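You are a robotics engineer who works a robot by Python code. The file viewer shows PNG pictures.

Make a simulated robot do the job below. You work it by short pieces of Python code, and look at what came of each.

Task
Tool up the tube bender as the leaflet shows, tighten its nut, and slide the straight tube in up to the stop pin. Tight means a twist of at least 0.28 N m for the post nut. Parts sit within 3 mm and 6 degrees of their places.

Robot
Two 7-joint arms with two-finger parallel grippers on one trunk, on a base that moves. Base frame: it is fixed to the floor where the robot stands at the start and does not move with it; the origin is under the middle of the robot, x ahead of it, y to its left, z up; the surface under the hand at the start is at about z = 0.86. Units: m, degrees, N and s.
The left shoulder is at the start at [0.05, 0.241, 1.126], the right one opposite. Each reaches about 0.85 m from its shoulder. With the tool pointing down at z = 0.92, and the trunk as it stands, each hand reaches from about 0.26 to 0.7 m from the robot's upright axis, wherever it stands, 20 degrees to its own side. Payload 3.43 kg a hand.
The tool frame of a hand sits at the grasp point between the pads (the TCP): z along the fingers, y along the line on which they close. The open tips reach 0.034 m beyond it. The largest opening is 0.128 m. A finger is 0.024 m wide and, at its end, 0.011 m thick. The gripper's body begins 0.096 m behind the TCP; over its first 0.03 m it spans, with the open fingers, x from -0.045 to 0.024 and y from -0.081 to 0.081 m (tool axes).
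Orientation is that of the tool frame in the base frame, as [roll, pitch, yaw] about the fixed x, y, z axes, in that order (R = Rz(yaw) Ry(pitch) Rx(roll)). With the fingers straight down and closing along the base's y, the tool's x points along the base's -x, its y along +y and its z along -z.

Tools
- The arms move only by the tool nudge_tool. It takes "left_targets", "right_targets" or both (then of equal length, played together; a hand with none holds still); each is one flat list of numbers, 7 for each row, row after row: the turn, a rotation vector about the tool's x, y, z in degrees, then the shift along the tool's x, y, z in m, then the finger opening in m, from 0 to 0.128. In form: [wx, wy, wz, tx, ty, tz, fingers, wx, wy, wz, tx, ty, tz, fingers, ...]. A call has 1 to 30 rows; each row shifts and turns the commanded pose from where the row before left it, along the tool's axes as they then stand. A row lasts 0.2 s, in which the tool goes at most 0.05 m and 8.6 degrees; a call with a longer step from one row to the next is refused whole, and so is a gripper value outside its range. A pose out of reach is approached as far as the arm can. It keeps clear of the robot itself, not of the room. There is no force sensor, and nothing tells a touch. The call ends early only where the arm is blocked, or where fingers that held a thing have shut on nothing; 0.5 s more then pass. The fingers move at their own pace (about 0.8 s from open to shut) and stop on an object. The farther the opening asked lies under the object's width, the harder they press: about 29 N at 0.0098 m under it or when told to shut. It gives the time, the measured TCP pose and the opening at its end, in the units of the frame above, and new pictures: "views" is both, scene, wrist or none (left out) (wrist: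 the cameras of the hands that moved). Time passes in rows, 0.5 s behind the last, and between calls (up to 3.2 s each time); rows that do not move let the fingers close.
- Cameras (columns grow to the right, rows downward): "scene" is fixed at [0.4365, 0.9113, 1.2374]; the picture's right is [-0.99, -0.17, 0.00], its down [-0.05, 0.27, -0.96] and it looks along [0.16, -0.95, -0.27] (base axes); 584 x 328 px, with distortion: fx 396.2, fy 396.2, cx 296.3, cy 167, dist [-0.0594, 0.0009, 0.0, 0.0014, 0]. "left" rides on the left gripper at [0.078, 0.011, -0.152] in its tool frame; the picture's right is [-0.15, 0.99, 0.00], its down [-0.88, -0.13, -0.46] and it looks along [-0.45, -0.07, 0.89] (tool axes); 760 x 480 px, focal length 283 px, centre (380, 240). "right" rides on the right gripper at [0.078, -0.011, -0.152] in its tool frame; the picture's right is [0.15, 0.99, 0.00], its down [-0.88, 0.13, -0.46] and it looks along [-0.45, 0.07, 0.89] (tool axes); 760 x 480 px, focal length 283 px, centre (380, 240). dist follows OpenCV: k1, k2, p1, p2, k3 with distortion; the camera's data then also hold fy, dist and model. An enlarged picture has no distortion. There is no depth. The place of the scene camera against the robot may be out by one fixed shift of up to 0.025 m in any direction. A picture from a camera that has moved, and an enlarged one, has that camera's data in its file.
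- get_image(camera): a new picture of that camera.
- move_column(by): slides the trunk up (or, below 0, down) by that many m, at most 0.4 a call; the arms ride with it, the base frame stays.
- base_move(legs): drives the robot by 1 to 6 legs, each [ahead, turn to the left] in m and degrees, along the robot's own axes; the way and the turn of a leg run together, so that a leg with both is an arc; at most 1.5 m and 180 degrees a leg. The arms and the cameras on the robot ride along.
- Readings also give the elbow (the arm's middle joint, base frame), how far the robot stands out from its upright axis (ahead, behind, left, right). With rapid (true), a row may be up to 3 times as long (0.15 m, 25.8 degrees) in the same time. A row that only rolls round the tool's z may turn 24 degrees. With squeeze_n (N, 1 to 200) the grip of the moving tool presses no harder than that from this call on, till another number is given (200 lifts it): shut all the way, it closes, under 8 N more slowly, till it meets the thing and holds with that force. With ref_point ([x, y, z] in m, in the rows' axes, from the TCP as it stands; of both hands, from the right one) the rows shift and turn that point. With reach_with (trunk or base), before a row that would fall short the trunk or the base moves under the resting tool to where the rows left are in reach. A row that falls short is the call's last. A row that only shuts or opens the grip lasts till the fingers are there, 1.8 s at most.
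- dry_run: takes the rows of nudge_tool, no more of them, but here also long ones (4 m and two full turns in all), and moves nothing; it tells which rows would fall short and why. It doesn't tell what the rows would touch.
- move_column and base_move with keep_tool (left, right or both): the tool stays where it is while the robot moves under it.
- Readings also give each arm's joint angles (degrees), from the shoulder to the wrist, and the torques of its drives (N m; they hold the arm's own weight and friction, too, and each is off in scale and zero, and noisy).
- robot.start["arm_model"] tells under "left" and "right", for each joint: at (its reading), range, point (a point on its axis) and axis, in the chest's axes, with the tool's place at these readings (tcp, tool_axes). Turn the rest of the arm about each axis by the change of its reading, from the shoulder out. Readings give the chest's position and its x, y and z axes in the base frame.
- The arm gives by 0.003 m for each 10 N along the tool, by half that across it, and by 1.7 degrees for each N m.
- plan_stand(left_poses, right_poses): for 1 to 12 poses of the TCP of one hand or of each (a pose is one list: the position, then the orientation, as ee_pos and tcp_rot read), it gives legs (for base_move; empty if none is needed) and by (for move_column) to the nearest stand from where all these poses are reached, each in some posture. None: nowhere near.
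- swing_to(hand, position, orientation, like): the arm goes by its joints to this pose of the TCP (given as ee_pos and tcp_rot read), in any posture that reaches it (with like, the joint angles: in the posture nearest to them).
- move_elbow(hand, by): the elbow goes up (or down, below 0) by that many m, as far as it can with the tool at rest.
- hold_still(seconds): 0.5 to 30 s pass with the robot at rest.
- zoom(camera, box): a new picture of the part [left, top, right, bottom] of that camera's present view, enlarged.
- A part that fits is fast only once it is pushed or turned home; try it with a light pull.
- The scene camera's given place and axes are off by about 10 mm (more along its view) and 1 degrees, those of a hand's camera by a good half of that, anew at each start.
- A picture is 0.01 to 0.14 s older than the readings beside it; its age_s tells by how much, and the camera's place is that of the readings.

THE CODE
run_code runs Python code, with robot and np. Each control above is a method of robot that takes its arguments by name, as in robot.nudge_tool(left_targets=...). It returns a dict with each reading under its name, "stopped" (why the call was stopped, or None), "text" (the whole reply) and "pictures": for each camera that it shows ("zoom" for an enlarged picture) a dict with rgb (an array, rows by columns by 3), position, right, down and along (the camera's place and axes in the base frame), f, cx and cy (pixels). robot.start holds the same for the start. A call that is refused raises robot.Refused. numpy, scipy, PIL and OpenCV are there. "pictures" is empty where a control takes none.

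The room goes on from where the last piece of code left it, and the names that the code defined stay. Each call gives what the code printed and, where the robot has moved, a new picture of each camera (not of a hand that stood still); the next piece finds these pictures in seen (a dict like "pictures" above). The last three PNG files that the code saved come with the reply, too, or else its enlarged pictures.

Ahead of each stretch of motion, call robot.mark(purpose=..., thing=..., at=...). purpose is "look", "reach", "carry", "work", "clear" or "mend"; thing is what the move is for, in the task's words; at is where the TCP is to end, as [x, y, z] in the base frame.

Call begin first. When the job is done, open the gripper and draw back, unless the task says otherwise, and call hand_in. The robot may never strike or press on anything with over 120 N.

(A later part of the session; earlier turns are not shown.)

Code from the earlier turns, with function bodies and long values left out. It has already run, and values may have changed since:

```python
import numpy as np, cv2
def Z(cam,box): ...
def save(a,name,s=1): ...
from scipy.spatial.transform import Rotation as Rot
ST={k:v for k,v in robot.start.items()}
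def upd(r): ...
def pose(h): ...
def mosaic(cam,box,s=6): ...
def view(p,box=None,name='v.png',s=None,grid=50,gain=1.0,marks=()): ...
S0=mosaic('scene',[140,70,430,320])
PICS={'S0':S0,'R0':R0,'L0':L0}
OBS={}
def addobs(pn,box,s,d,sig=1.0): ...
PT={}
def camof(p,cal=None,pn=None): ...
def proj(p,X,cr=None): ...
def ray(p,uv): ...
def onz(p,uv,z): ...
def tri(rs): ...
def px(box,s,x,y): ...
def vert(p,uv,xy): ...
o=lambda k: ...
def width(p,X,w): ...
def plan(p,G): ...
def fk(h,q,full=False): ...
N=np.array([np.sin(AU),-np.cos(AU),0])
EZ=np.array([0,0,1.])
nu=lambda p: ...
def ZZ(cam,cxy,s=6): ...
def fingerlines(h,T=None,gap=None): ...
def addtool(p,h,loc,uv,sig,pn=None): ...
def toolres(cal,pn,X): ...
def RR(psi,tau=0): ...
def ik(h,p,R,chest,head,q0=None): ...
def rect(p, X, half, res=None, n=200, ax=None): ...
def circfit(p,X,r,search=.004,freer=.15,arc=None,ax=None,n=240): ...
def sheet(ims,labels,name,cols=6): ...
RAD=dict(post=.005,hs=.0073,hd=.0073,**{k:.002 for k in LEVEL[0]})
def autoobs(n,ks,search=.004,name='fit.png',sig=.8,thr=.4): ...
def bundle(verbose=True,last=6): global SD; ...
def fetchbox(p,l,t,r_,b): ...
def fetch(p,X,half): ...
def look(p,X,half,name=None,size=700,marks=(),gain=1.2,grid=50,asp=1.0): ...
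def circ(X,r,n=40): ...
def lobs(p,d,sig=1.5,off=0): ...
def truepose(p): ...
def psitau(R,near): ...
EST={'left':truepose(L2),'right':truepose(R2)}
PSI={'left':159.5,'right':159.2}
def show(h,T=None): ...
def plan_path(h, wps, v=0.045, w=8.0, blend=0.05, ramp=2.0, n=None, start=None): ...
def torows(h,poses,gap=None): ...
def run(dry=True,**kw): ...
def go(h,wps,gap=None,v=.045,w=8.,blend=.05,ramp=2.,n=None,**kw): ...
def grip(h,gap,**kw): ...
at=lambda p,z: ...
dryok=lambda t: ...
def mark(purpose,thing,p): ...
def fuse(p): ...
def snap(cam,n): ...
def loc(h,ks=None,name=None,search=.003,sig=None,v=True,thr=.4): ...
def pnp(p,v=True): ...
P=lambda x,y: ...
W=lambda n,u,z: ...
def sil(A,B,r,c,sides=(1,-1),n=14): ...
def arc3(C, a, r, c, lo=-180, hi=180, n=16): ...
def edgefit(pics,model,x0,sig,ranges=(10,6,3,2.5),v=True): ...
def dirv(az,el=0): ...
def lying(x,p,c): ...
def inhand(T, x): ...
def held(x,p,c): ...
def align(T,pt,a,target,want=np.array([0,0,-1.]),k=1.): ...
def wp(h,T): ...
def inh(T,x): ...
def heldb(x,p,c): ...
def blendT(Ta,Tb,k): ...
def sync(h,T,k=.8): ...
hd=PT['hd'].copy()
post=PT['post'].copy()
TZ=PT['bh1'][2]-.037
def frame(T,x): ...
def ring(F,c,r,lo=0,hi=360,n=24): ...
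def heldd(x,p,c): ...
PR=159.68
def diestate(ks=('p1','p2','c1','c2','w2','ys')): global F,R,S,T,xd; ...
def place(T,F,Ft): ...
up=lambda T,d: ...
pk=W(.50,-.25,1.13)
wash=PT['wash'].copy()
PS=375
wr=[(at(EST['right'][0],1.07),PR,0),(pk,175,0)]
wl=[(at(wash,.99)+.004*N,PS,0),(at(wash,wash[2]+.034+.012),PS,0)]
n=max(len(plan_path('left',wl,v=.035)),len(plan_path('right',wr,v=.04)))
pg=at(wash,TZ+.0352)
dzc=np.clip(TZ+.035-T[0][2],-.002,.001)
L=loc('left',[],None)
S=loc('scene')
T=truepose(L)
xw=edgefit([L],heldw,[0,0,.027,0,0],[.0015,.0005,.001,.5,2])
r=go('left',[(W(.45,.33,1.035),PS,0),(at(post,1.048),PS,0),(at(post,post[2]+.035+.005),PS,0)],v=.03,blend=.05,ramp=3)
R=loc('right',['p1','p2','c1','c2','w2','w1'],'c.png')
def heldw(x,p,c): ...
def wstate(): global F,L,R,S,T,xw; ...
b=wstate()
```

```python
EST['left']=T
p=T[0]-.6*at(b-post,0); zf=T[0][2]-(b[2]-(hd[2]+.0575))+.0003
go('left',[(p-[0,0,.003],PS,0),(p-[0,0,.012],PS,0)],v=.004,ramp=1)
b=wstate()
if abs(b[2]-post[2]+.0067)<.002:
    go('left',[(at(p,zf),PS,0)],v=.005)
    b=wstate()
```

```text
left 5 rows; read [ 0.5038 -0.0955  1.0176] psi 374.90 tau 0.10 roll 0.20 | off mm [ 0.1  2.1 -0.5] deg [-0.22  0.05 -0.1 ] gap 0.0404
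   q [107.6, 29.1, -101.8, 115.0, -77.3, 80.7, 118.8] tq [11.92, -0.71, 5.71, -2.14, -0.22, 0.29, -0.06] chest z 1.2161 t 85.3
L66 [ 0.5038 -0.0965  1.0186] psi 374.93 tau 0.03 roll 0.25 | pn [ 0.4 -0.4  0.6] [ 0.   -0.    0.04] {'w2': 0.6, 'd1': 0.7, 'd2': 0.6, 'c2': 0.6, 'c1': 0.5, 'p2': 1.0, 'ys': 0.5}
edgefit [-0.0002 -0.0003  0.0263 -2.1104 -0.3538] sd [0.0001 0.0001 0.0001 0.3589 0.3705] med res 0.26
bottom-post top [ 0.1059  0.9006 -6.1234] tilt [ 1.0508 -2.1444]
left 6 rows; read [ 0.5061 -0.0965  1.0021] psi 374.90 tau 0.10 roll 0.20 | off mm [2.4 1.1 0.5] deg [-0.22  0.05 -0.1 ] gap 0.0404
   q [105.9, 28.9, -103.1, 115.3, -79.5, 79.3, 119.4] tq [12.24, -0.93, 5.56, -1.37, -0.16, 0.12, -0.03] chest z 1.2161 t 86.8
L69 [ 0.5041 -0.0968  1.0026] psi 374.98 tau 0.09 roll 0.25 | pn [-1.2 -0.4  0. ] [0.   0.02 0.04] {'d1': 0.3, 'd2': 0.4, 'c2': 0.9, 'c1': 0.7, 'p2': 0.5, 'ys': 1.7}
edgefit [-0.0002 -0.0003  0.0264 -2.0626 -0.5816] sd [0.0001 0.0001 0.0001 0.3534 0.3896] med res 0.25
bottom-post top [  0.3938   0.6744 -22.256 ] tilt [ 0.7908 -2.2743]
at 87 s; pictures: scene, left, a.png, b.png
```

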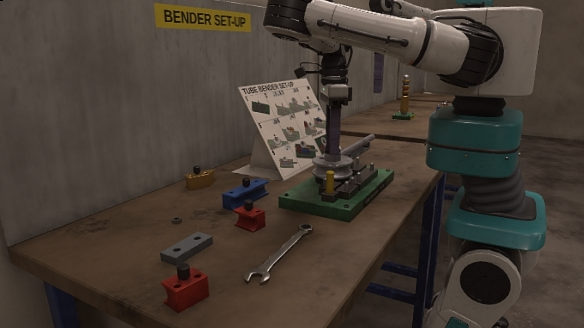

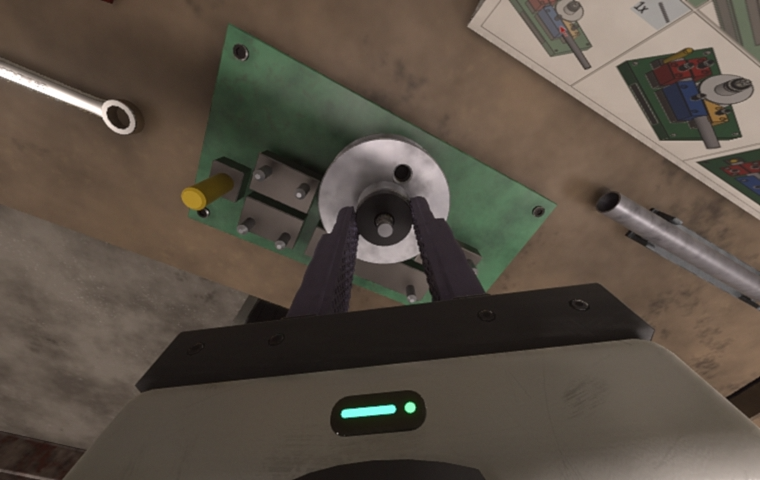

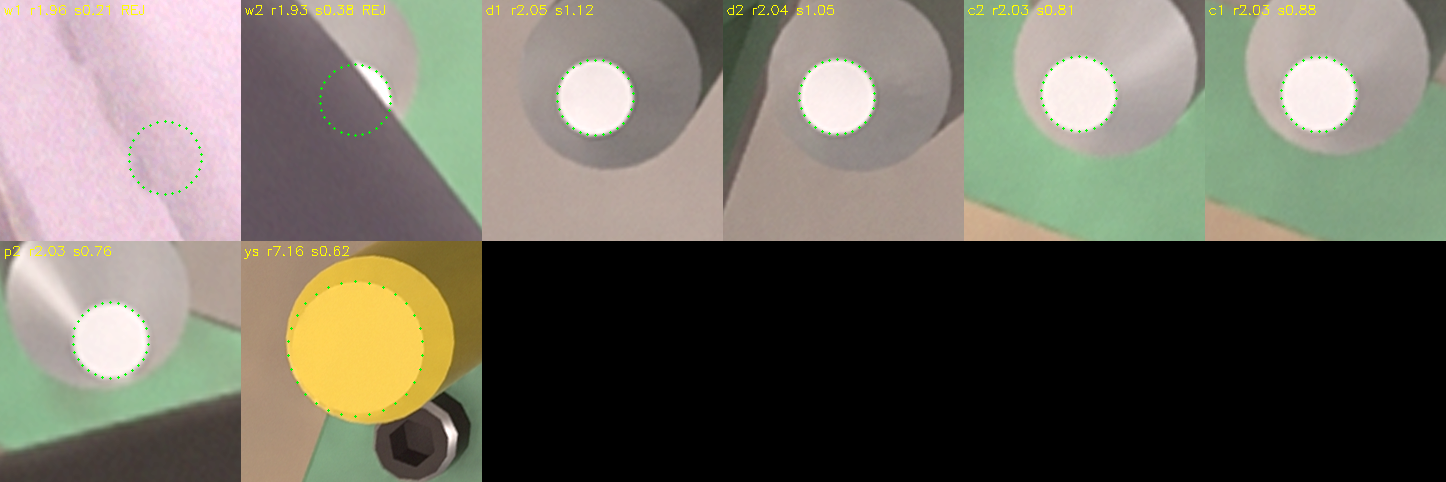

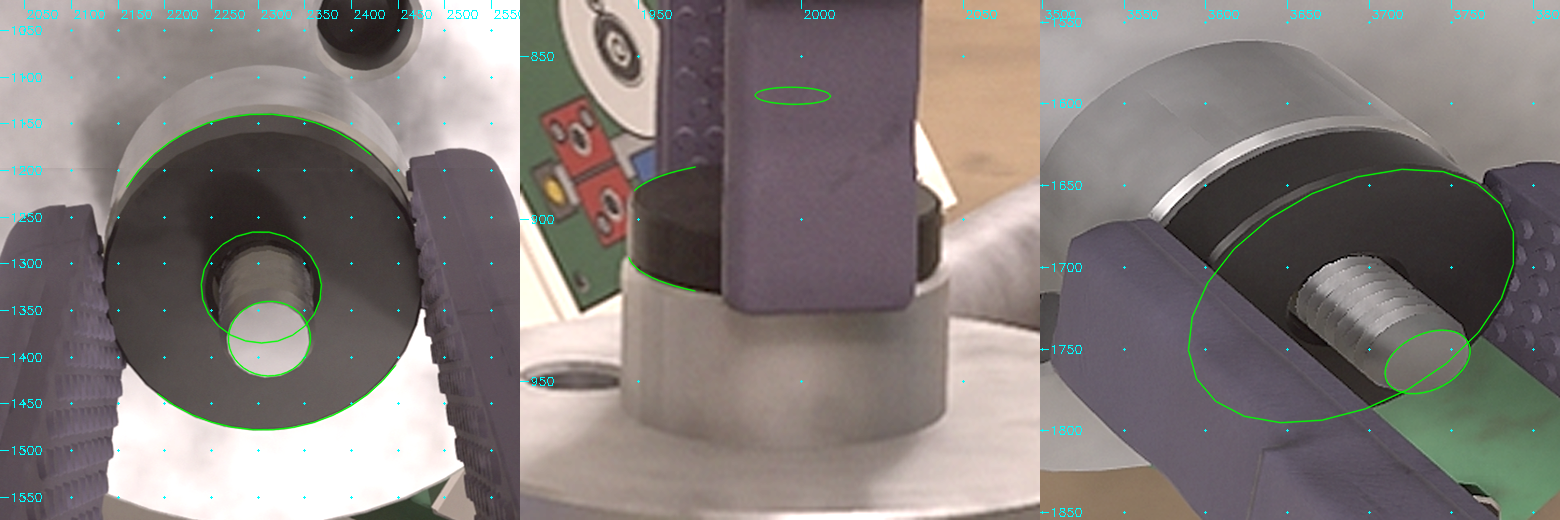

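```python
mark('clear','washer',at(post,1.05))
grip('left',.056)
nut=PT['nut'].copy(); print(nut); PS=382.2
mark('reach','post nut',at(nut,TZ+.035))
pl=plan_path('left',[(at(post,1.055),375,0),(at(nut,.99),PS,0),(at(nut,nut[2]+.034+.010),PS,0)],v=.04,blend=.04)
r=run(left=(pl,[.056]*5+[.04]*(len(pl)-5)))
L=loc('left',['nut','bk','bh2','r2k'],'a.png',sig=2); S=loc('scene'); T=truepose(L); print(nu(T[0]-nut)*1e3)
def hexl(F,z,R_,idx=range(6),n=6,trim=.12):
    V=[np.array([R_*np.cos(np.radians(60*i)),R_*np.sin(np.radians(60*i)),z]) for i in range(7)]
    return [F[0]+(V[i]+np.linspace(trim,1-trim,n)[:,None]*(V[i+1]-V[i]))@F[1].T for i in idx]
def nutw(x,p,c):
    F=(x[:3],RR(x[3])); m=hexl(F,0,x[4])+[ring(F,[0,0,0],.0062)]
    return m+hexl(F,x[5],x[4],[i for i in range(6) if (c-F[0])@F[1]@dirv(60*i+30)>.4*np.linalg.norm((c-F[0])[:2])])
xn=edgefit([L,S],nutw,list(nut)+[PS,.0109,.0095],[.001,.001,.001,3,.0005,.001],ranges=(5,3,2.5))
save(np.hstack([look(p,nut,.02,size=520,marks=nutw(xn,p,camof(p)[0]),gain=1.6) for p in(L,S)]+[look(S,post-[0,0,.015],.025,size=520,gain=1.8)]),'b.png')
```

```text
left 1 rows; read [ 0.5061 -0.0968  1.002 ] psi 375.10 tau -0.00 roll -0.30 | off mm [2.4 0.8 0.4] deg [0.29 0.08 0.1 ] gap 0.0564
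   q [106.0, 28.4, -103.1, 114.8, -79.2, 79.7, 119.3] tq [11.65, 0.0, 5.51, -1.73, -0.13, 0.14, -0.1] chest z 1.2161 t 87.6
[0.8296 0.1584 0.8689]
left 16 rows; read [0.8299 0.1584 0.9123] psi 382.60 tau -0.10 roll -0.30 | off mm [ 0.3  0.  -0.6] deg [0.32 0.02 0.4 ] gap 0.0402
   q [89.6, 41.8, -106.5, 46.8, -78.8, 77.8, 46.9] tq [16.13, 0.02, 3.83, -1.54, -0.26, 0.04, -0.06] chest z 1.216 t 91.2
L72 [0.8298 0.1589 0.9147] psi 382.52 tau -0.08 roll -0.26 | pn [0.3 0.2 1.6] [-0.01  0.04 -0.03] {'nut': 3.0, 'r2k': 4.0}
[-0.0361  0.4913 45.837 ]
Traceback (most recent call last):
  File "code50", line 15, in <module>
    xn=edgefit([L,S],nutw,list(nut)+[PS,.0109,.0095],[.001,.001,.001,3,.0005,.001],ranges=(5,3,2.5))
  File "code31", line 34, in edgefit
    s=least_squares(res,x,x_scale=sig,loss='cauchy',f_scale=max(rg/3,.8)); x=s.x
  File "code31", line 32, in res
    m,nn,w=M[p['name']]; cr=crs[p['name']]; r.append(((proj(p,np.vstack(model(x,p,cr[0])),cr)-m)*nn).sum(1)*w)
                                                       ~~~~~~~~~~~~~~~~~~~~~~~~~~~~~~~~~~~~~~^~
ValueError: operands could not be broadcast together with shapes (72,2) (78,2)
at 91 s; pictures: scene, left, a.png
```

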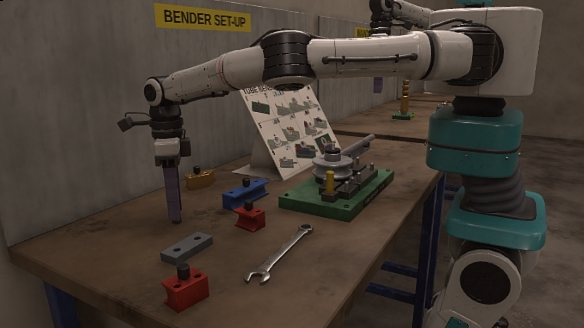

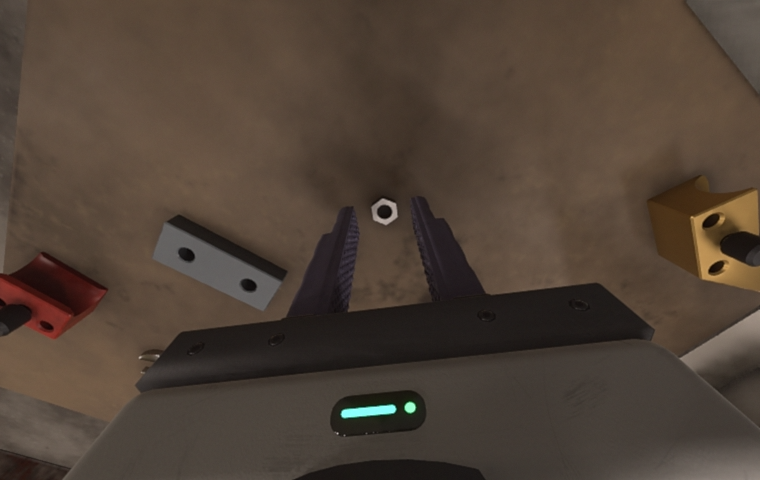

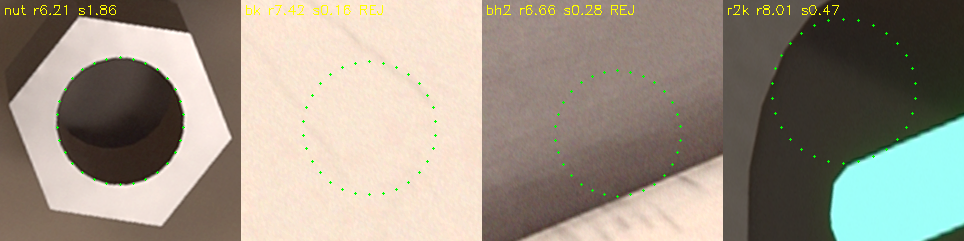

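```python
def hidden(p,X,m=0.):
    # True where the hand's own body or fingers hide the world points X
    t,Rm=truepose(p); c=(camof(p)[0]-t)@Rm; Y=(np.atleast_2d(X)-t)@Rm; g=p['gap']/2
    zs=np.linspace(-.096,.034,66); k=(zs[None,:]-c[2])/(Y[:,2:3]-c[2]); Q=c+k[...,None]*(Y-c)[:,None,:]
    th=np.where(zs>-.008,.012,.017+(-.008-zs)*.11)
    f=(abs(Q[...,0])<.013+m)&(abs(Q[...,1])>g-m-.001)&(abs(Q[...,1])<g+th+m)&(k<1)
    return f.any(1)|((Q[:,0,0]<.0255+m/3)&(abs(Q[:,0,1])<.085))
_auto=autoobs
def autoobs(n,ks,**kw):
    p=PICS[n]
    if 'gap' in p: ks=[k for k in ks if hidden(p,circ(PT[k],RAD[k]+.001,12)).mean()<.2]
    return _auto(n,ks,**kw)
del OBS[(L['name'],'r2k')]; pnp(L); T=truepose(L); print(nu(T[0]-nut)*1e3)
def nutw(x,p,c):
    F=(x[:3],RR(x[3])); m=hexl(F,0,x[4])+[ring(F,[0,0,0],.0062)]
    m=m+hexl(F,x[5],x[4],[i for i in range(6) if (c-nut)@RR(PS)@dirv(60*i+30)>.4*np.linalg.norm((c-nut)[:2])])
    return m if p['cam']=='left' else m[7:]
xn=edgefit([L,S0],nutw,list(nut)+[PS,.0109,.0095],[.001,.001,.0003,3,.0005,.001],ranges=(5,3,2.5))
save(np.hstack([look(p,nut,.02,size=520,marks=nutw(xn,p,camof(p)[0]),gain=1.6) for p in(L,S0)]+[look(S,post-[0,0,.015],.025,size=520,gain=1.8)]),'b.png')
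```

```text
L72 [0.8295 0.1586 0.9131] psi 382.55 tau -0.12 roll -0.25 | pn [ 0.1 -0.  -0. ] [-0. -0.  0.] {'nut': 0.1}
[-0.1926  0.1955 44.193 ]
edgefit [  0.8296   0.1584   0.8688 381.4972   0.011    0.0094] sd [0.0001 0.     0.0002 0.4196 0.     0.0002] med res 0.22
at 91 s; pictures: b.png
```

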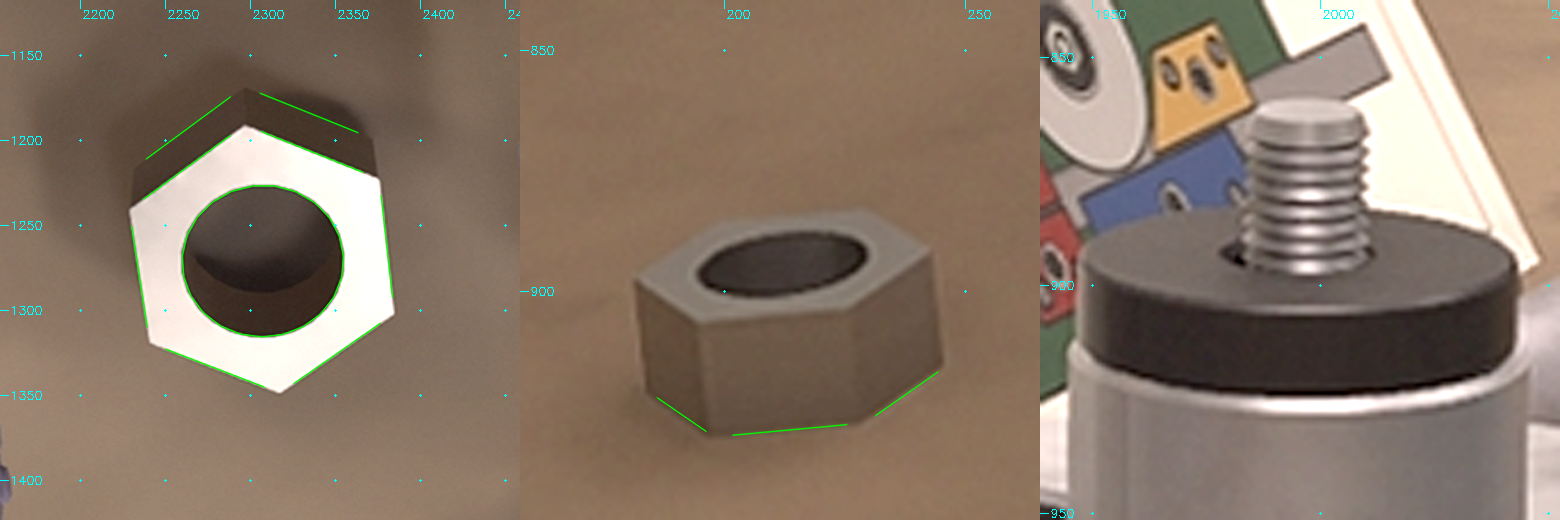

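```python
sync('left',T,.8); PS=381.5; pg=at(nut,nut[2]-.0094+.0355)
go('left',[(pg,PS,0)],v=.007,gap=.032)
L=loc('left',['nut'],None,sig=2); T=truepose(L); e=T[1].T@(nut-T[0]); print(e*1e3,'tip height',T[0][2]-.034-(nut[2]-.0094))
d=.7*(pg-T[0]); EST['left']=(T[0],EST['left'][1])
run(dry=False,left=([(T[0]+d,EST['left'][1],PS)]*2,0.0))
assert .016<ST['left_finger_gap']<.020
mark('carry','post nut',at(post,post[2]+.035))
PS=415
r=go('left',[(at(nut,.96),383,0),(at(post,1.05)+W(.02,.04,0),PS,0),(at(post,1.046),PS,0),(at(post,post[2]+.0355+.004),PS,0)],v=.035,blend=.05,ramp=3); print(r['text'].split('\n')[13])
NK=['w1','w2','d1','d2','c2','c1','p2','p1']
def heldn(x,p,c):
    F=frame(T,x)
    return hexl(F,0,.011,[0,2,3,5])+[ring(F,[0,0,0],.0062)]+hexl(F,.0094,.011,[0,5])
xn=np.array([0,0,.0261,0,0,0.])
def nstate(fit=True):
    global L,S,R,T,xn,F
    L=loc('left',NK,None); S=loc('scene'); T=truepose(L); R=loc('right',['p1','p2','c1','w2'],v=False)
    if fit: xn=edgefit([L],heldn,xn,[.001,.0005,.0005,.5,2,2],ranges=(7,4,2.5))
    F=frame(T,xn); b=F[0]+.0094*F[1][:,2]
    print('bottom-post top',nu(b-post)*1e3,'tilt',np.degrees(nu(F[1][:,2])[:2]))
    save(np.hstack([look(p,F[0]-[0,0,.008],.022,size=520,marks=(heldn(xn,p,camof(p)[0]) if p is L else hexl(F,0,.011)+hexl(F,.0094,.011))+[circ(post,.005)],gain=g) for p,g in((L,1.6),(S,2),(R,1.3))]),'b.png')
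    return b
b=nstate()
```

```text
left 5 rows; read [0.8313 0.1595 0.8971] psi 381.50 tau -0.20 roll 0.30 | off mm [1.7 1.1 2.1] deg [-0.21 -0.3  -0.  ] gap 0.0326
   q [87.5, 41.4, -106.1, 45.4, -78.5, 75.9, 45.0] tq [15.58, -0.22, 3.77, -1.44, -0.23, 0.07, -0.02] chest z 1.2159 t 92.3
L74 [0.8309 0.1599 0.8974] psi 381.49 tau -0.13 roll 0.36 | pn [ 0.1  0.1 -0.1] [ 0. -0. -0.] {'nut': 0.3}
[-1.7977  0.7885 28.5448] tip height 0.0039433058369756635
left 2 rows; read [0.8304 0.1583 0.8939] psi 381.50 tau -0.20 roll 0.30 | off mm [ 0.4 -0.5 -1.8] deg [-0.21 -0.3  -0.  ] gap 0.0184
   q [87.4, 41.7, -106.1, 46.2, -78.7, 75.5, 45.4] tq [14.97, -0.41, 3.75, -1.91, -0.09, 0.28, -0.1] chest z 1.216 t 93.1
left 18 rows; read [ 0.5016 -0.0977  1.0278] psi 414.90 tau 0.10 roll 0.10 | off mm [-1.6 -0.2 -2.2] deg [-0.14 -0.02 -0.1 ] gap 0.0184
   q [109.5, 28.8, -101.9, 115.1, -75.4, 80.8, 158.8] tq [11.89, -0.18, 5.57, -1.67, -0.22, 0.06, -0.15] chest z 1.2159 t 97.0
left joints allow a turn about the tool's z of: [330.0, -40.0]
L75 [ 0.5013 -0.0972  1.0279] psi 414.88 tau 0.14 roll 0.07 | pn [ 0.1 -0.1  0.1] [-0.  0. -0.] {'w1': 0.3, 'd1': 0.2, 'd2': 0.3, 'c2': 0.1, 'c1': 0.2, 'p1': 0.1}
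edgefit [ 0.     -0.      0.0249  0.2616 -0.1892 -0.1023] sd [0.0002 0.     0.0004 0.4955 0.3512 0.5152] med res 0.23
bottom-post top [-1.929  -0.392   3.0675] tilt [-0.2736 -0.2669]
at 97 s; pictures: scene, left, b.png
```

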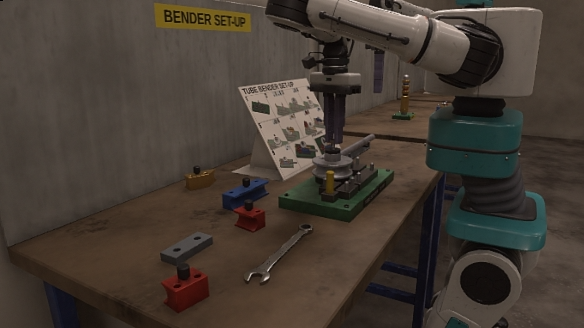

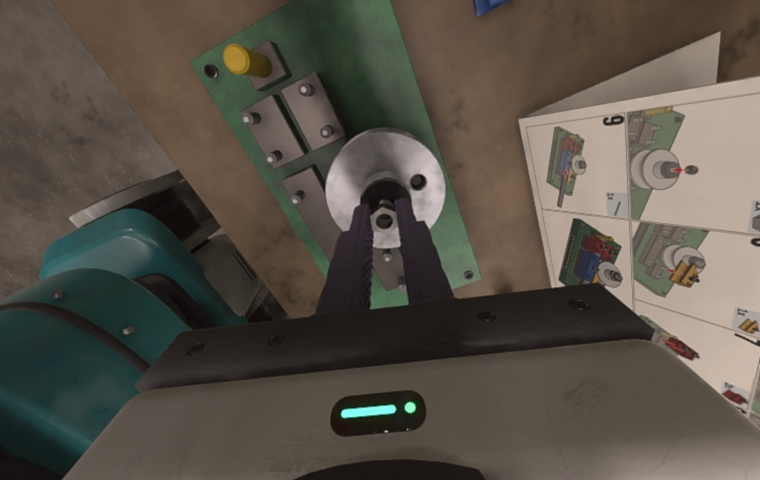

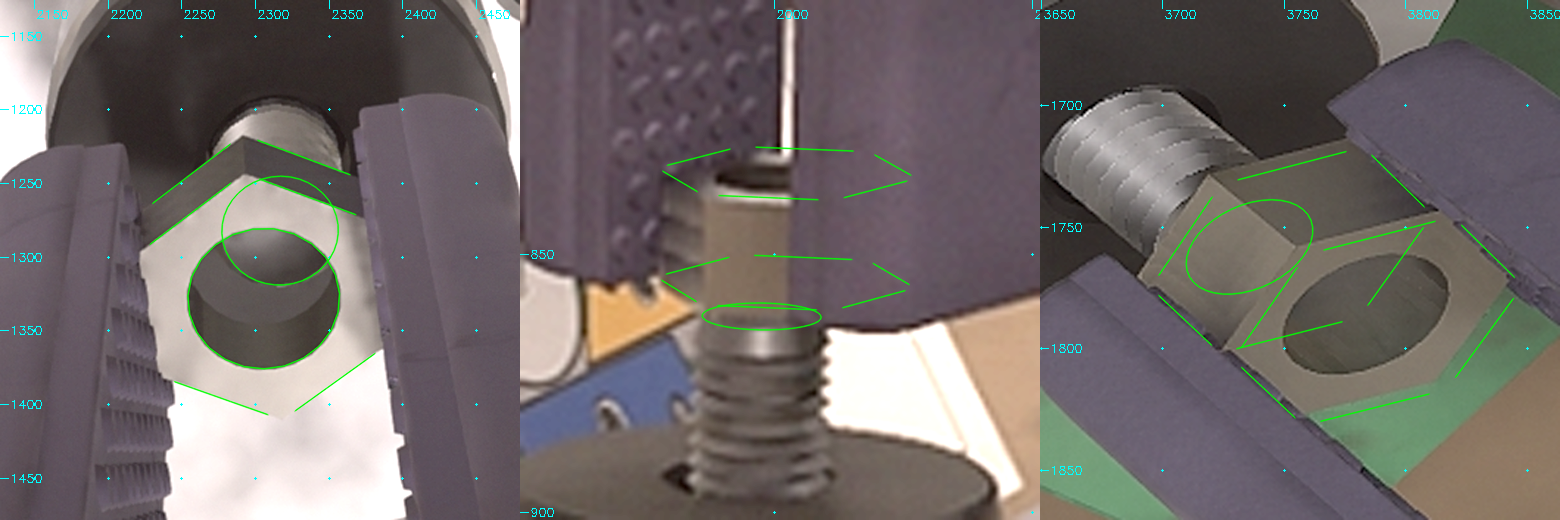

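```python
xn[2]=.0252
EST['left']=(T[0],EST['left'][1])
p=T[0]-.8*at(b-post,0)-[0,0,.0015]
go('left',[(p,PS,0)],v=.002,ramp=1)
b=nstate(False)
if np.linalg.norm((b-post)[:2])<.0009:
    EST['left']=(T[0],EST['left'][1]); p=T[0]-.5*at(b-post,0)-[0,0,b[2]-post[2]+.004]
    go('left',[(p,PS,0)],v=.002,ramp=1)
    b=nstate(False)
```

```text
left 3 rows; read [ 0.5034 -0.0972  1.0261] psi 414.80 tau 0.30 roll 0.20 | off mm [ 0.5  0.2 -0.3] deg [-0.36  0.01 -0.2 ] gap 0.0184
   q [109.3, 28.8, -102.0, 114.8, -75.6, 80.7, 158.4] tq [12.28, 0.22, 5.58, -1.69, -0.24, 0.07, -0.03] chest z 1.2159 t 98.1
L78 [ 0.5032 -0.0974  1.0268] psi 414.81 tau 0.17 roll 0.12 | pn [0.2 0.  0. ] [ 0.01 -0.    0.01] {'w1': 0.3, 'w2': 0.3, 'd1': 0.2, 'd2': 0.1, 'c2': 0.3, 'c1': 0.3, 'p1': 0.1}
bottom-post top [-0.0336  0.0268  1.6835] tilt [-0.233  -0.3145]
left 4 rows; read [ 0.5037 -0.0962  1.0206] psi 414.80 tau 0.20 roll 0.10 | off mm [ 0.5  1.2 -0.5] deg [-0.22  0.03 -0.2 ] gap 0.0184
   q [108.8, 28.8, -102.4, 115.0, -76.3, 80.3, 158.6] tq [11.52, -0.74, 5.38, -1.71, -0.21, 0.08, -0.05] chest z 1.2159 t 99.0
L81 [ 0.5034 -0.0972  1.0217] psi 414.86 tau 0.19 roll 0.13 | pn [-0.3 -0.2  0.2] [0.   0.01 0.02] {'w1': 0.2, 'w2': 0.2, 'd1': 0.2, 'd2': 0.1, 'c2': 0.3, 'c1': 0.4, 'p1': 0.3}
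bottom-post top [ 0.0446  0.3117 -3.4254] tilt [-0.2242 -0.3339]
at 99 s; pictures: scene, left, b.png
```

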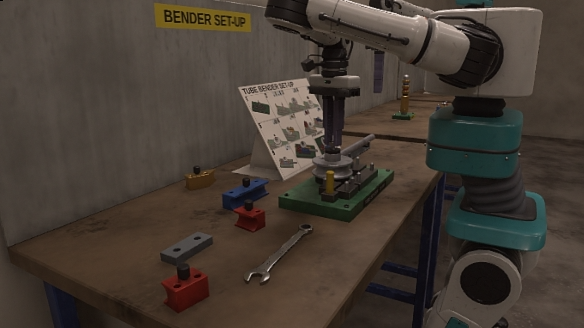

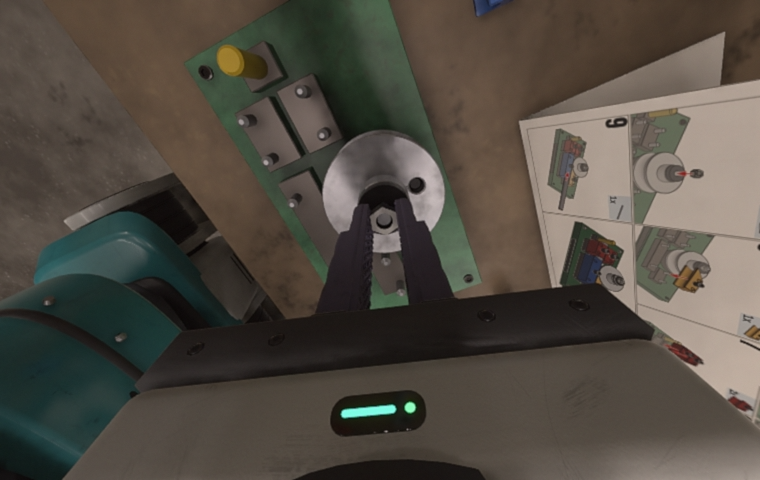

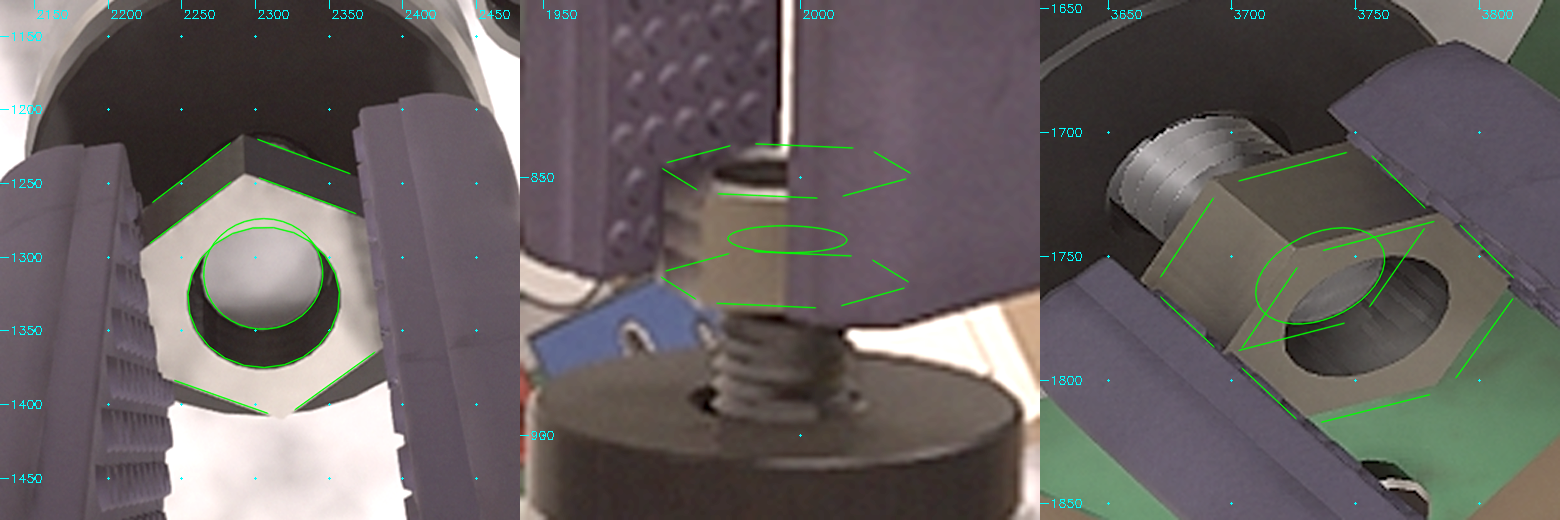

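```python
mark('work','post nut',at(post,post[2]+.02))
def rowsraw(h,rows,**kw):
    p,R=EST[h]; poses=[]; ps=PSI[h]
    for r_ in rows:
        p=p+R@np.array(r_[3:6]); R=R@Rot.from_rotvec(np.radians(r_[:3])).as_matrix(); ps=psitau(R,ps)[0]; poses.append((p,R,ps))
    return run(**{h:(poses,[r_[6] for r_ in rows])},**kw)
def turnrows(deg,dz,gap,step=23.5):
    n=int(np.ceil(abs(deg)/step+1)); w=np.ones(n); w[0]=w[-1]=.5; w/=w.sum()
    return [[0,0,deg*k,0,0,dz*k,gap] for k in w]
r=rowsraw('left',[[0,0,0,0,0,.001,0.]]*2)
b=nstate(False); print('cmd z',EST['left'][0][2],'true',T[0][2])
if T[0][2]-EST['left'][0][2]>.0015:
    try: r=rowsraw('left',turnrows(300,.00146,0.))
    except robot.Refused as e: print(e)
    b=nstate(False); print('cmd z',EST['left'][0][2],'true',T[0][2])
```

```text
left 2 rows; read [ 0.5035 -0.0975  1.0201] psi 414.80 tau 0.20 roll 0.20 | off mm [ 0.3 -0.1  1. ] deg [-0.28 -0.05 -0.2 ] gap 0.0184
   q [108.7, 28.8, -102.5, 115.0, -76.5, 80.1, 158.7] tq [11.65, -0.8, 5.37, -1.9, -0.19, 0.11, -0.08] chest z 1.2159 t 99.7
L84 [ 0.5033 -0.0972  1.0201] psi 414.85 tau 0.18 roll 0.21 | pn [-0.1  0.   0.4] [0.01 0.01 0.01] {'w1': 0.2, 'w2': 0.2, 'd1': 0.4, 'd2': 0.2, 'c2': 0.5, 'c1': 0.5, 'p1': 0.2}
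bottom-post top [ 0.031   0.2508 -5.0187] tilt [-0.1386 -0.3413]
cmd z 1.0190830596639673 true 1.0200642354731198
at 100 s; pictures: scene, b.png
```

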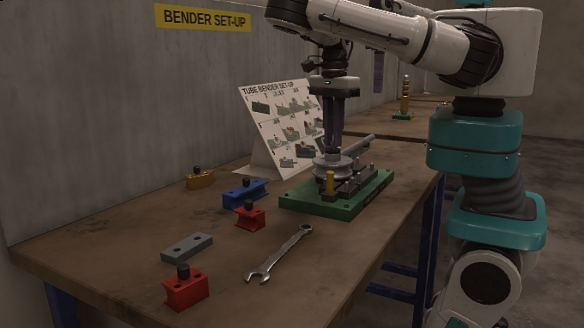

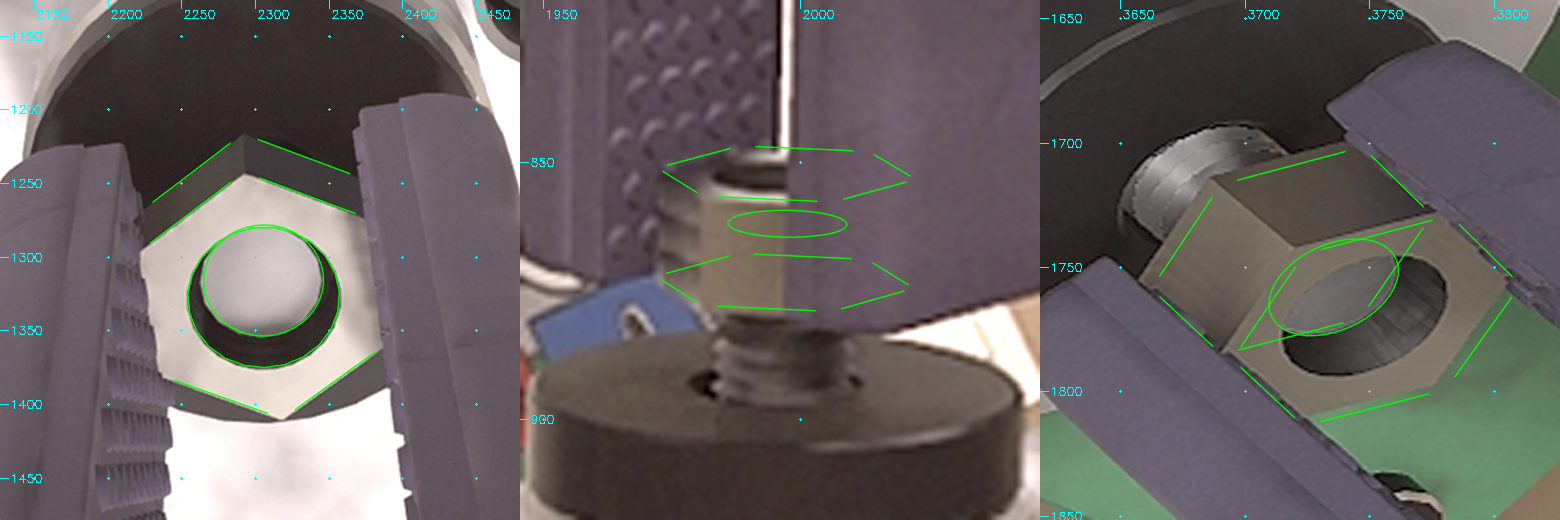

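```python
r=rowsraw('left',[[0,0,0,0,0,.001,0.]]*4)
b=nstate(False); print('cmd z',EST['left'][0][2],'true',T[0][2])
```

```text
left 4 rows; read [ 0.5039 -0.0966  1.0182] psi 414.80 tau 0.10 roll 0.20 | off mm [0.7 0.8 3.1] deg [-0.2  -0.11 -0.2 ] gap 0.0184
   q [108.5, 28.8, -102.6, 115.0, -76.8, 80.0, 158.8] tq [10.15, -0.81, 4.36, -1.75, -0.2, -0.03, -0.12] chest z 1.216 t 100.6
L87 [ 0.5032 -0.0971  1.0189] psi 414.85 tau 0.10 roll 0.23 | pn [-0.1 -0.2  0.2] [-0.    0.01  0.  ] {'w1': 0.1, 'w2': 0.1, 'd1': 0.3, 'd2': 0.3, 'c2': 0.2, 'c1': 0.3, 'p1': 0.2}
bottom-post top [-0.0422  0.3342 -6.2192] tilt [-0.1012 -0.2691]
cmd z 1.0150830596639677 true 1.0188639110345794
at 101 s; pictures: scene, b.png
```

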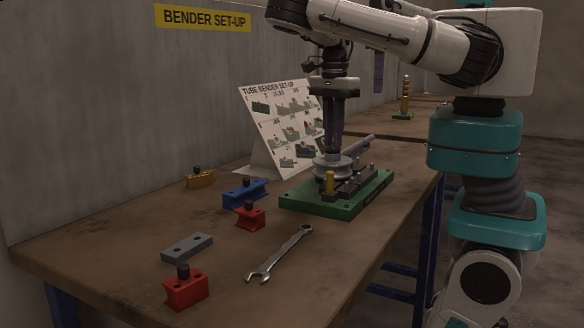

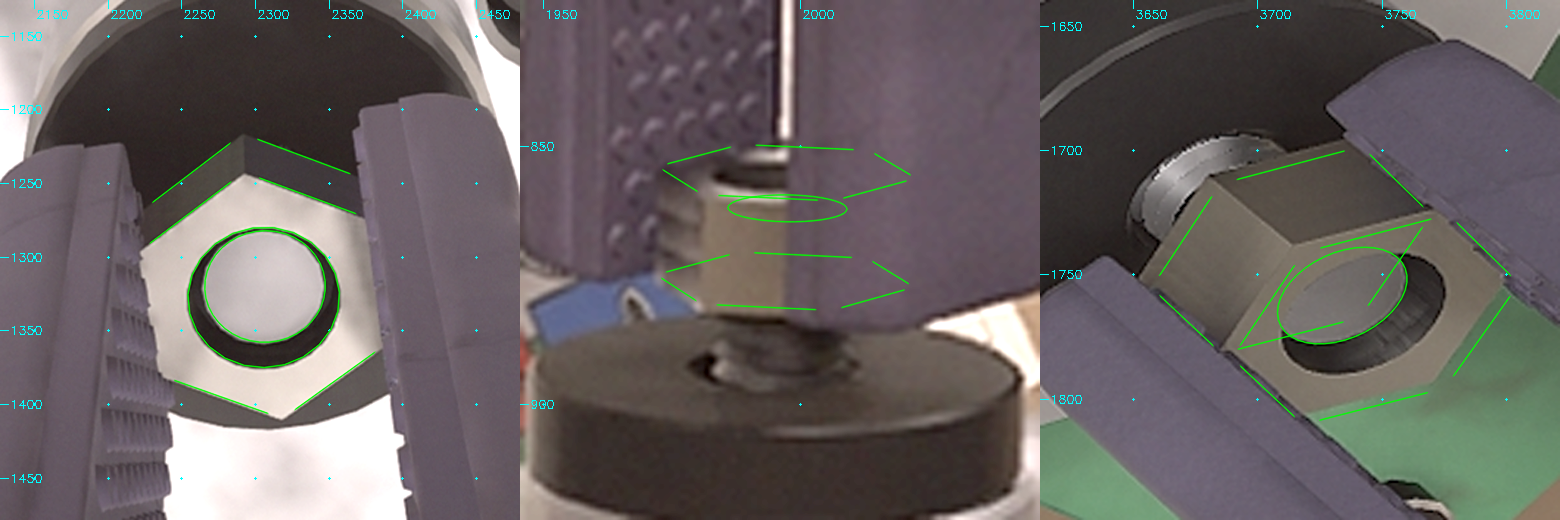

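```python
r=rowsraw('left',turnrows(300,0,0.)); print(r['text'].split('\n')[13])
b=nstate(False); print('cmd z',EST['left'][0][2],'true',T[0][2])
xx=edgefit([L],heldn,xn,[.001,.0005,.0005,.5,2,4],ranges=(7,4,2.5))
```

```text
left 14 rows; read [ 0.503  -0.0965  1.0168] psi 114.80 tau -0.10 roll -0.00 | off mm [-0.2  0.9  1.7] deg [ 0.09  0.04 -0.2 ] gap 0.0184
   q [95.6, 29.8, -89.1, 114.9, -84.0, 91.3, -139.3] tq [11.22, -0.2, 5.08, -1.64, -0.63, 0.3, -0.13] chest z 1.2163 t 103.8
left joints allow a turn about the tool's z of: [30.0, -310.0]
L90 [ 0.5031 -0.0972  1.0173] psi 114.87 tau -0.01 roll -0.02 | pn [-0.1 -0.6  0.6] [-0.02  0.01  0.04] {'w1': 0.4, 'w2': 0.5, 'd1': 0.2, 'd2': 0.0, 'c2': 0.4, 'c1': 0.3, 'p2': 0.3, 'p1': 0.2}
bottom-post top [-0.3045  0.2503 -7.7976] tilt [-0.0714 -0.3199]
cmd z 1.0150830596639677 true 1.0172855673906323
edgefit [ 0.0001 -0.      0.0247  0.0271  0.0417  0.0443] sd [0.0002 0.     0.0004 0.4732 0.3543 0.5225] med res 0.22
at 104 s; pictures: scene, left, b.png
```

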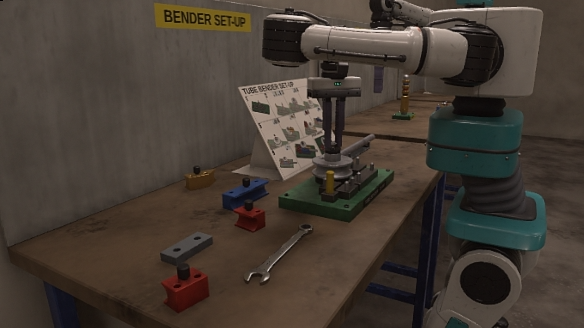

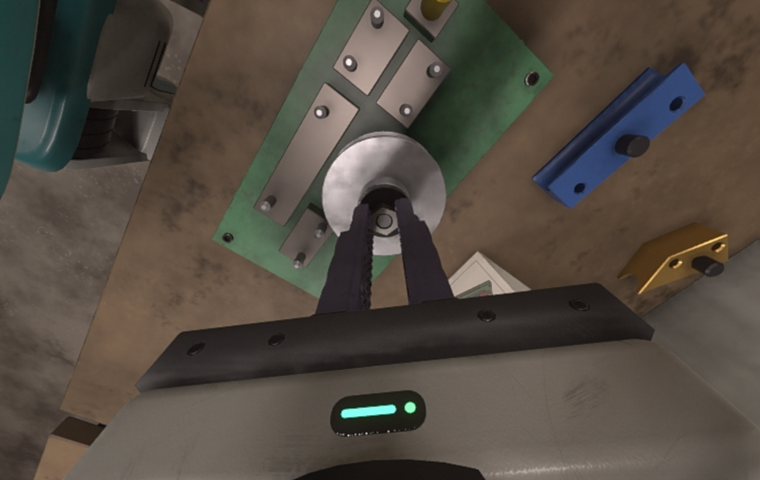

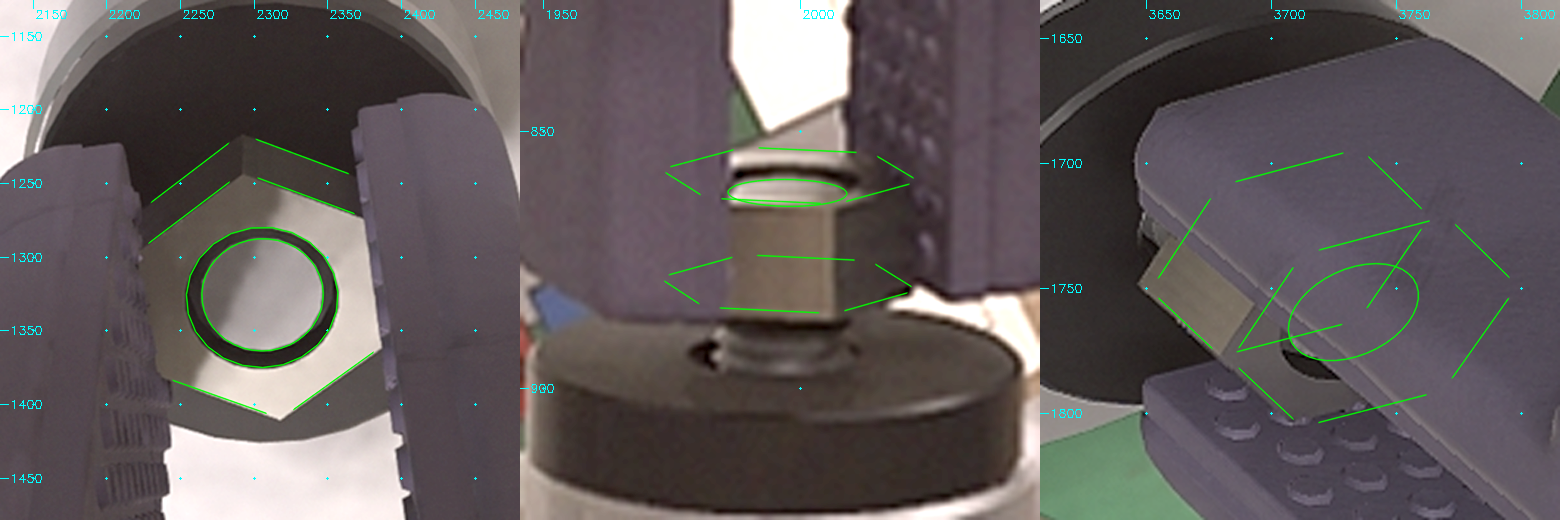

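```python
xn=np.array([0,0,.0255,0,0,0.])
G=lambda g:[[0,0,0,0,0,0,g]]
try:
    r=rowsraw('left',G(.031)+turnrows(-300,-.002,.031))
except robot.Refused as e:
    print('refused',e); r=rowsraw('left',[[0,0,0,0,0,-.002,0]]+G(.031)+turnrows(-300,0,.031))
def nutpose(psi,z0):
    global L,T
    L=loc('left',NK+['post'],None,v=False); T=truepose(L)
    m=lambda x,p,c:hexl((x[:3],RR(x[3])),0,.011,[0,2,3,5])
    x=edgefit([L],m,[post[0],post[1],z0,psi],[.00005,.00005,.001,5],ranges=(8,4,2.5),v=False)
    print('nut top-post top %.2f mm, yaw vs hand %.1f, in tool'%((x[2]-post[2])*1e3,x[3]-psitau(T[1],psi)[0]),np.round(T[1].T@(x[:3]-T[0])*1e3,2),show('left',T))
    L['mk']=m(x,L,None); return x
x=nutpose(415,post[2]+.0013)
look(L,post,.022,'a.png',size=520,marks=L['mk'],gain=1.6)
```

```text
left 15 rows; read [ 0.5026 -0.0968  1.0184] psi 415.00 tau -0.10 roll 0.20 | off mm [-0.6  0.6  1.3] deg [-0.03 -0.22 -0.  ] gap 0.0311
   q [108.3, 28.6, -102.6, 115.1, -77.1, 80.1, 159.1] tq [12.31, -0.19, 5.71, -2.19, -0.07, 0.24, -0.1] chest z 1.2168 t 107.4
nut top-post top 1.41 mm, yaw vs hand -0.5, in tool [ 0.04 -0.06 26.79] [ 0.5031 -0.0974  1.0187] psi 415.01 tau -0.02 roll 0.27
at 107 s; pictures: scene, left, a.png
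```

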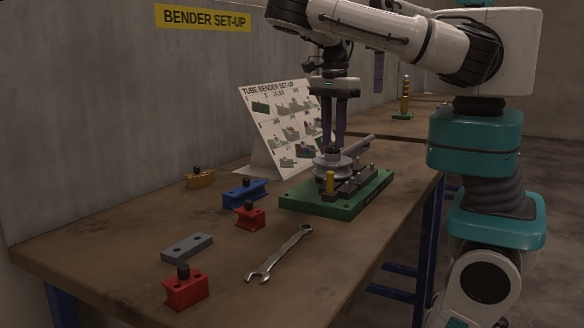

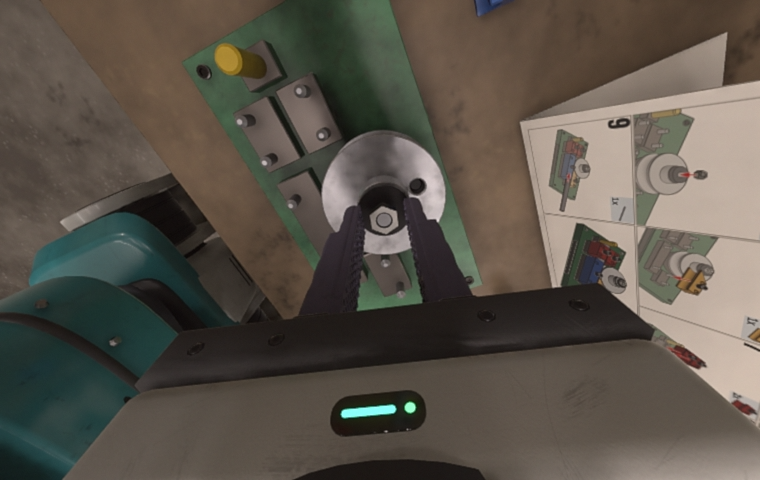

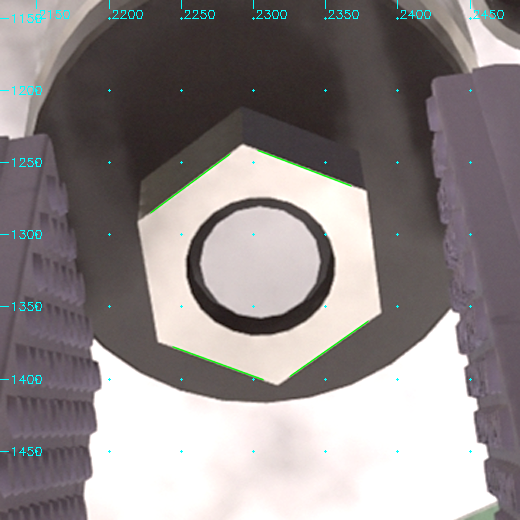

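```python
S=loc('scene')
def wm(x,p,c):
    F=(x,RR(415))
    if p['cam']=='left': return [ring(F,[0,0,.0005],.021,150,210,14),ring(F,[0,0,.0075],.021,-40,40,14)]
    return [arc3(x-[0,0,.0006],EZ,.021,c,-70,70,20),arc3(x-[0,0,.008],EZ,.0208,c,-70,70,20)]+sil(x-[0,0,.002],x-[0,0,.006],.021,c,n=4)
xw2=edgefit([L,S],wm,at(post,.975),[.001,.001,.001],ranges=(5,3,2.5)); print('washer top-post top',(xw2-post)*1e3)
zt=x[2]
for i in range(3):
    r=rowsraw('left',G(0.)+turnrows(300,.00146,0.)+G(.031)+turnrows(-300,0,.031))
    x=nutpose(415,zt-.00146); d=zt-x[2]; zt=x[2]
    if abs(d-.00146)>.0005 or abs(x[3]-415)>5: break
look(L,post,.022,'a.png',size=520,marks=L['mk'],gain=1.6); S=loc('scene'); look(S,post-[0,0,.01],.025,'b.png',size=520,gain=1.8,marks=wm(xw2,S,camof(S)[0]))
```

```text
edgefit [ 0.5038 -0.0971  0.976 ] sd [0.0001 0.0001 0.0001] med res 0.33
washer top-post top [  0.6264   0.4439 -14.4633]
left 30 rows; read [ 0.5031 -0.0978  1.0181] psi 415.30 tau -0.10 roll 0.30 | off mm [-0.1 -0.4  2.5] deg [-0.09 -0.3   0.3 ] gap 0.0311
   q [108.0, 28.6, -102.7, 115.2, -77.4, 80.0, 159.5] tq [11.21, -0.16, 5.19, -1.52, -0.22, 0.08, -0.11] chest z 1.2176 t 114.7
nut top-post top 0.08 mm, yaw vs hand -0.6, in tool [-0.19 -0.22 27.07] [ 0.5033 -0.0974  1.0176] psi 415.29 tau -0.12 roll 0.29
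left 30 rows; read [ 0.503  -0.097   1.0152] psi 415.30 tau -0.20 roll 0.10 | off mm [-0.2  0.4  1. ] deg [ 0.11 -0.2   0.3 ] gap 0.0311
   q [107.3, 28.6, -102.1, 115.0, -77.8, 80.6, 159.6] tq [11.94, -1.1, 5.22, -1.75, -0.19, 0.1, -0.09] chest z 1.2158 t 122.0
nut top-post top -1.42 mm, yaw vs hand -0.6, in tool [-0.04 -0.1  26.28] [ 0.5032 -0.0974  1.0153] psi 415.26 tau -0.20 roll 0.14
left 30 rows; read [ 0.5045 -0.0982  1.0132] psi 415.30 tau 0.10 roll 0.20 | off mm [ 1.3 -0.8  0.5] deg [-0.2  -0.11  0.3 ] gap 0.0311
   q [106.8, 28.8, -101.8, 115.0, -78.1, 80.6, 159.4] tq [12.36, -1.03, 5.39, -1.87, -0.1, 0.15, -0.09] chest z 1.2156 t 129.2
nut top-post top -3.38 mm, yaw vs hand -0.4, in tool [-0.18 -1.14 26.97] [ 0.5042 -0.0979  1.0141] psi 415.15 tau 0.10 roll 0.20
at 129 s; pictures: scene, left, a.png, b.png
```

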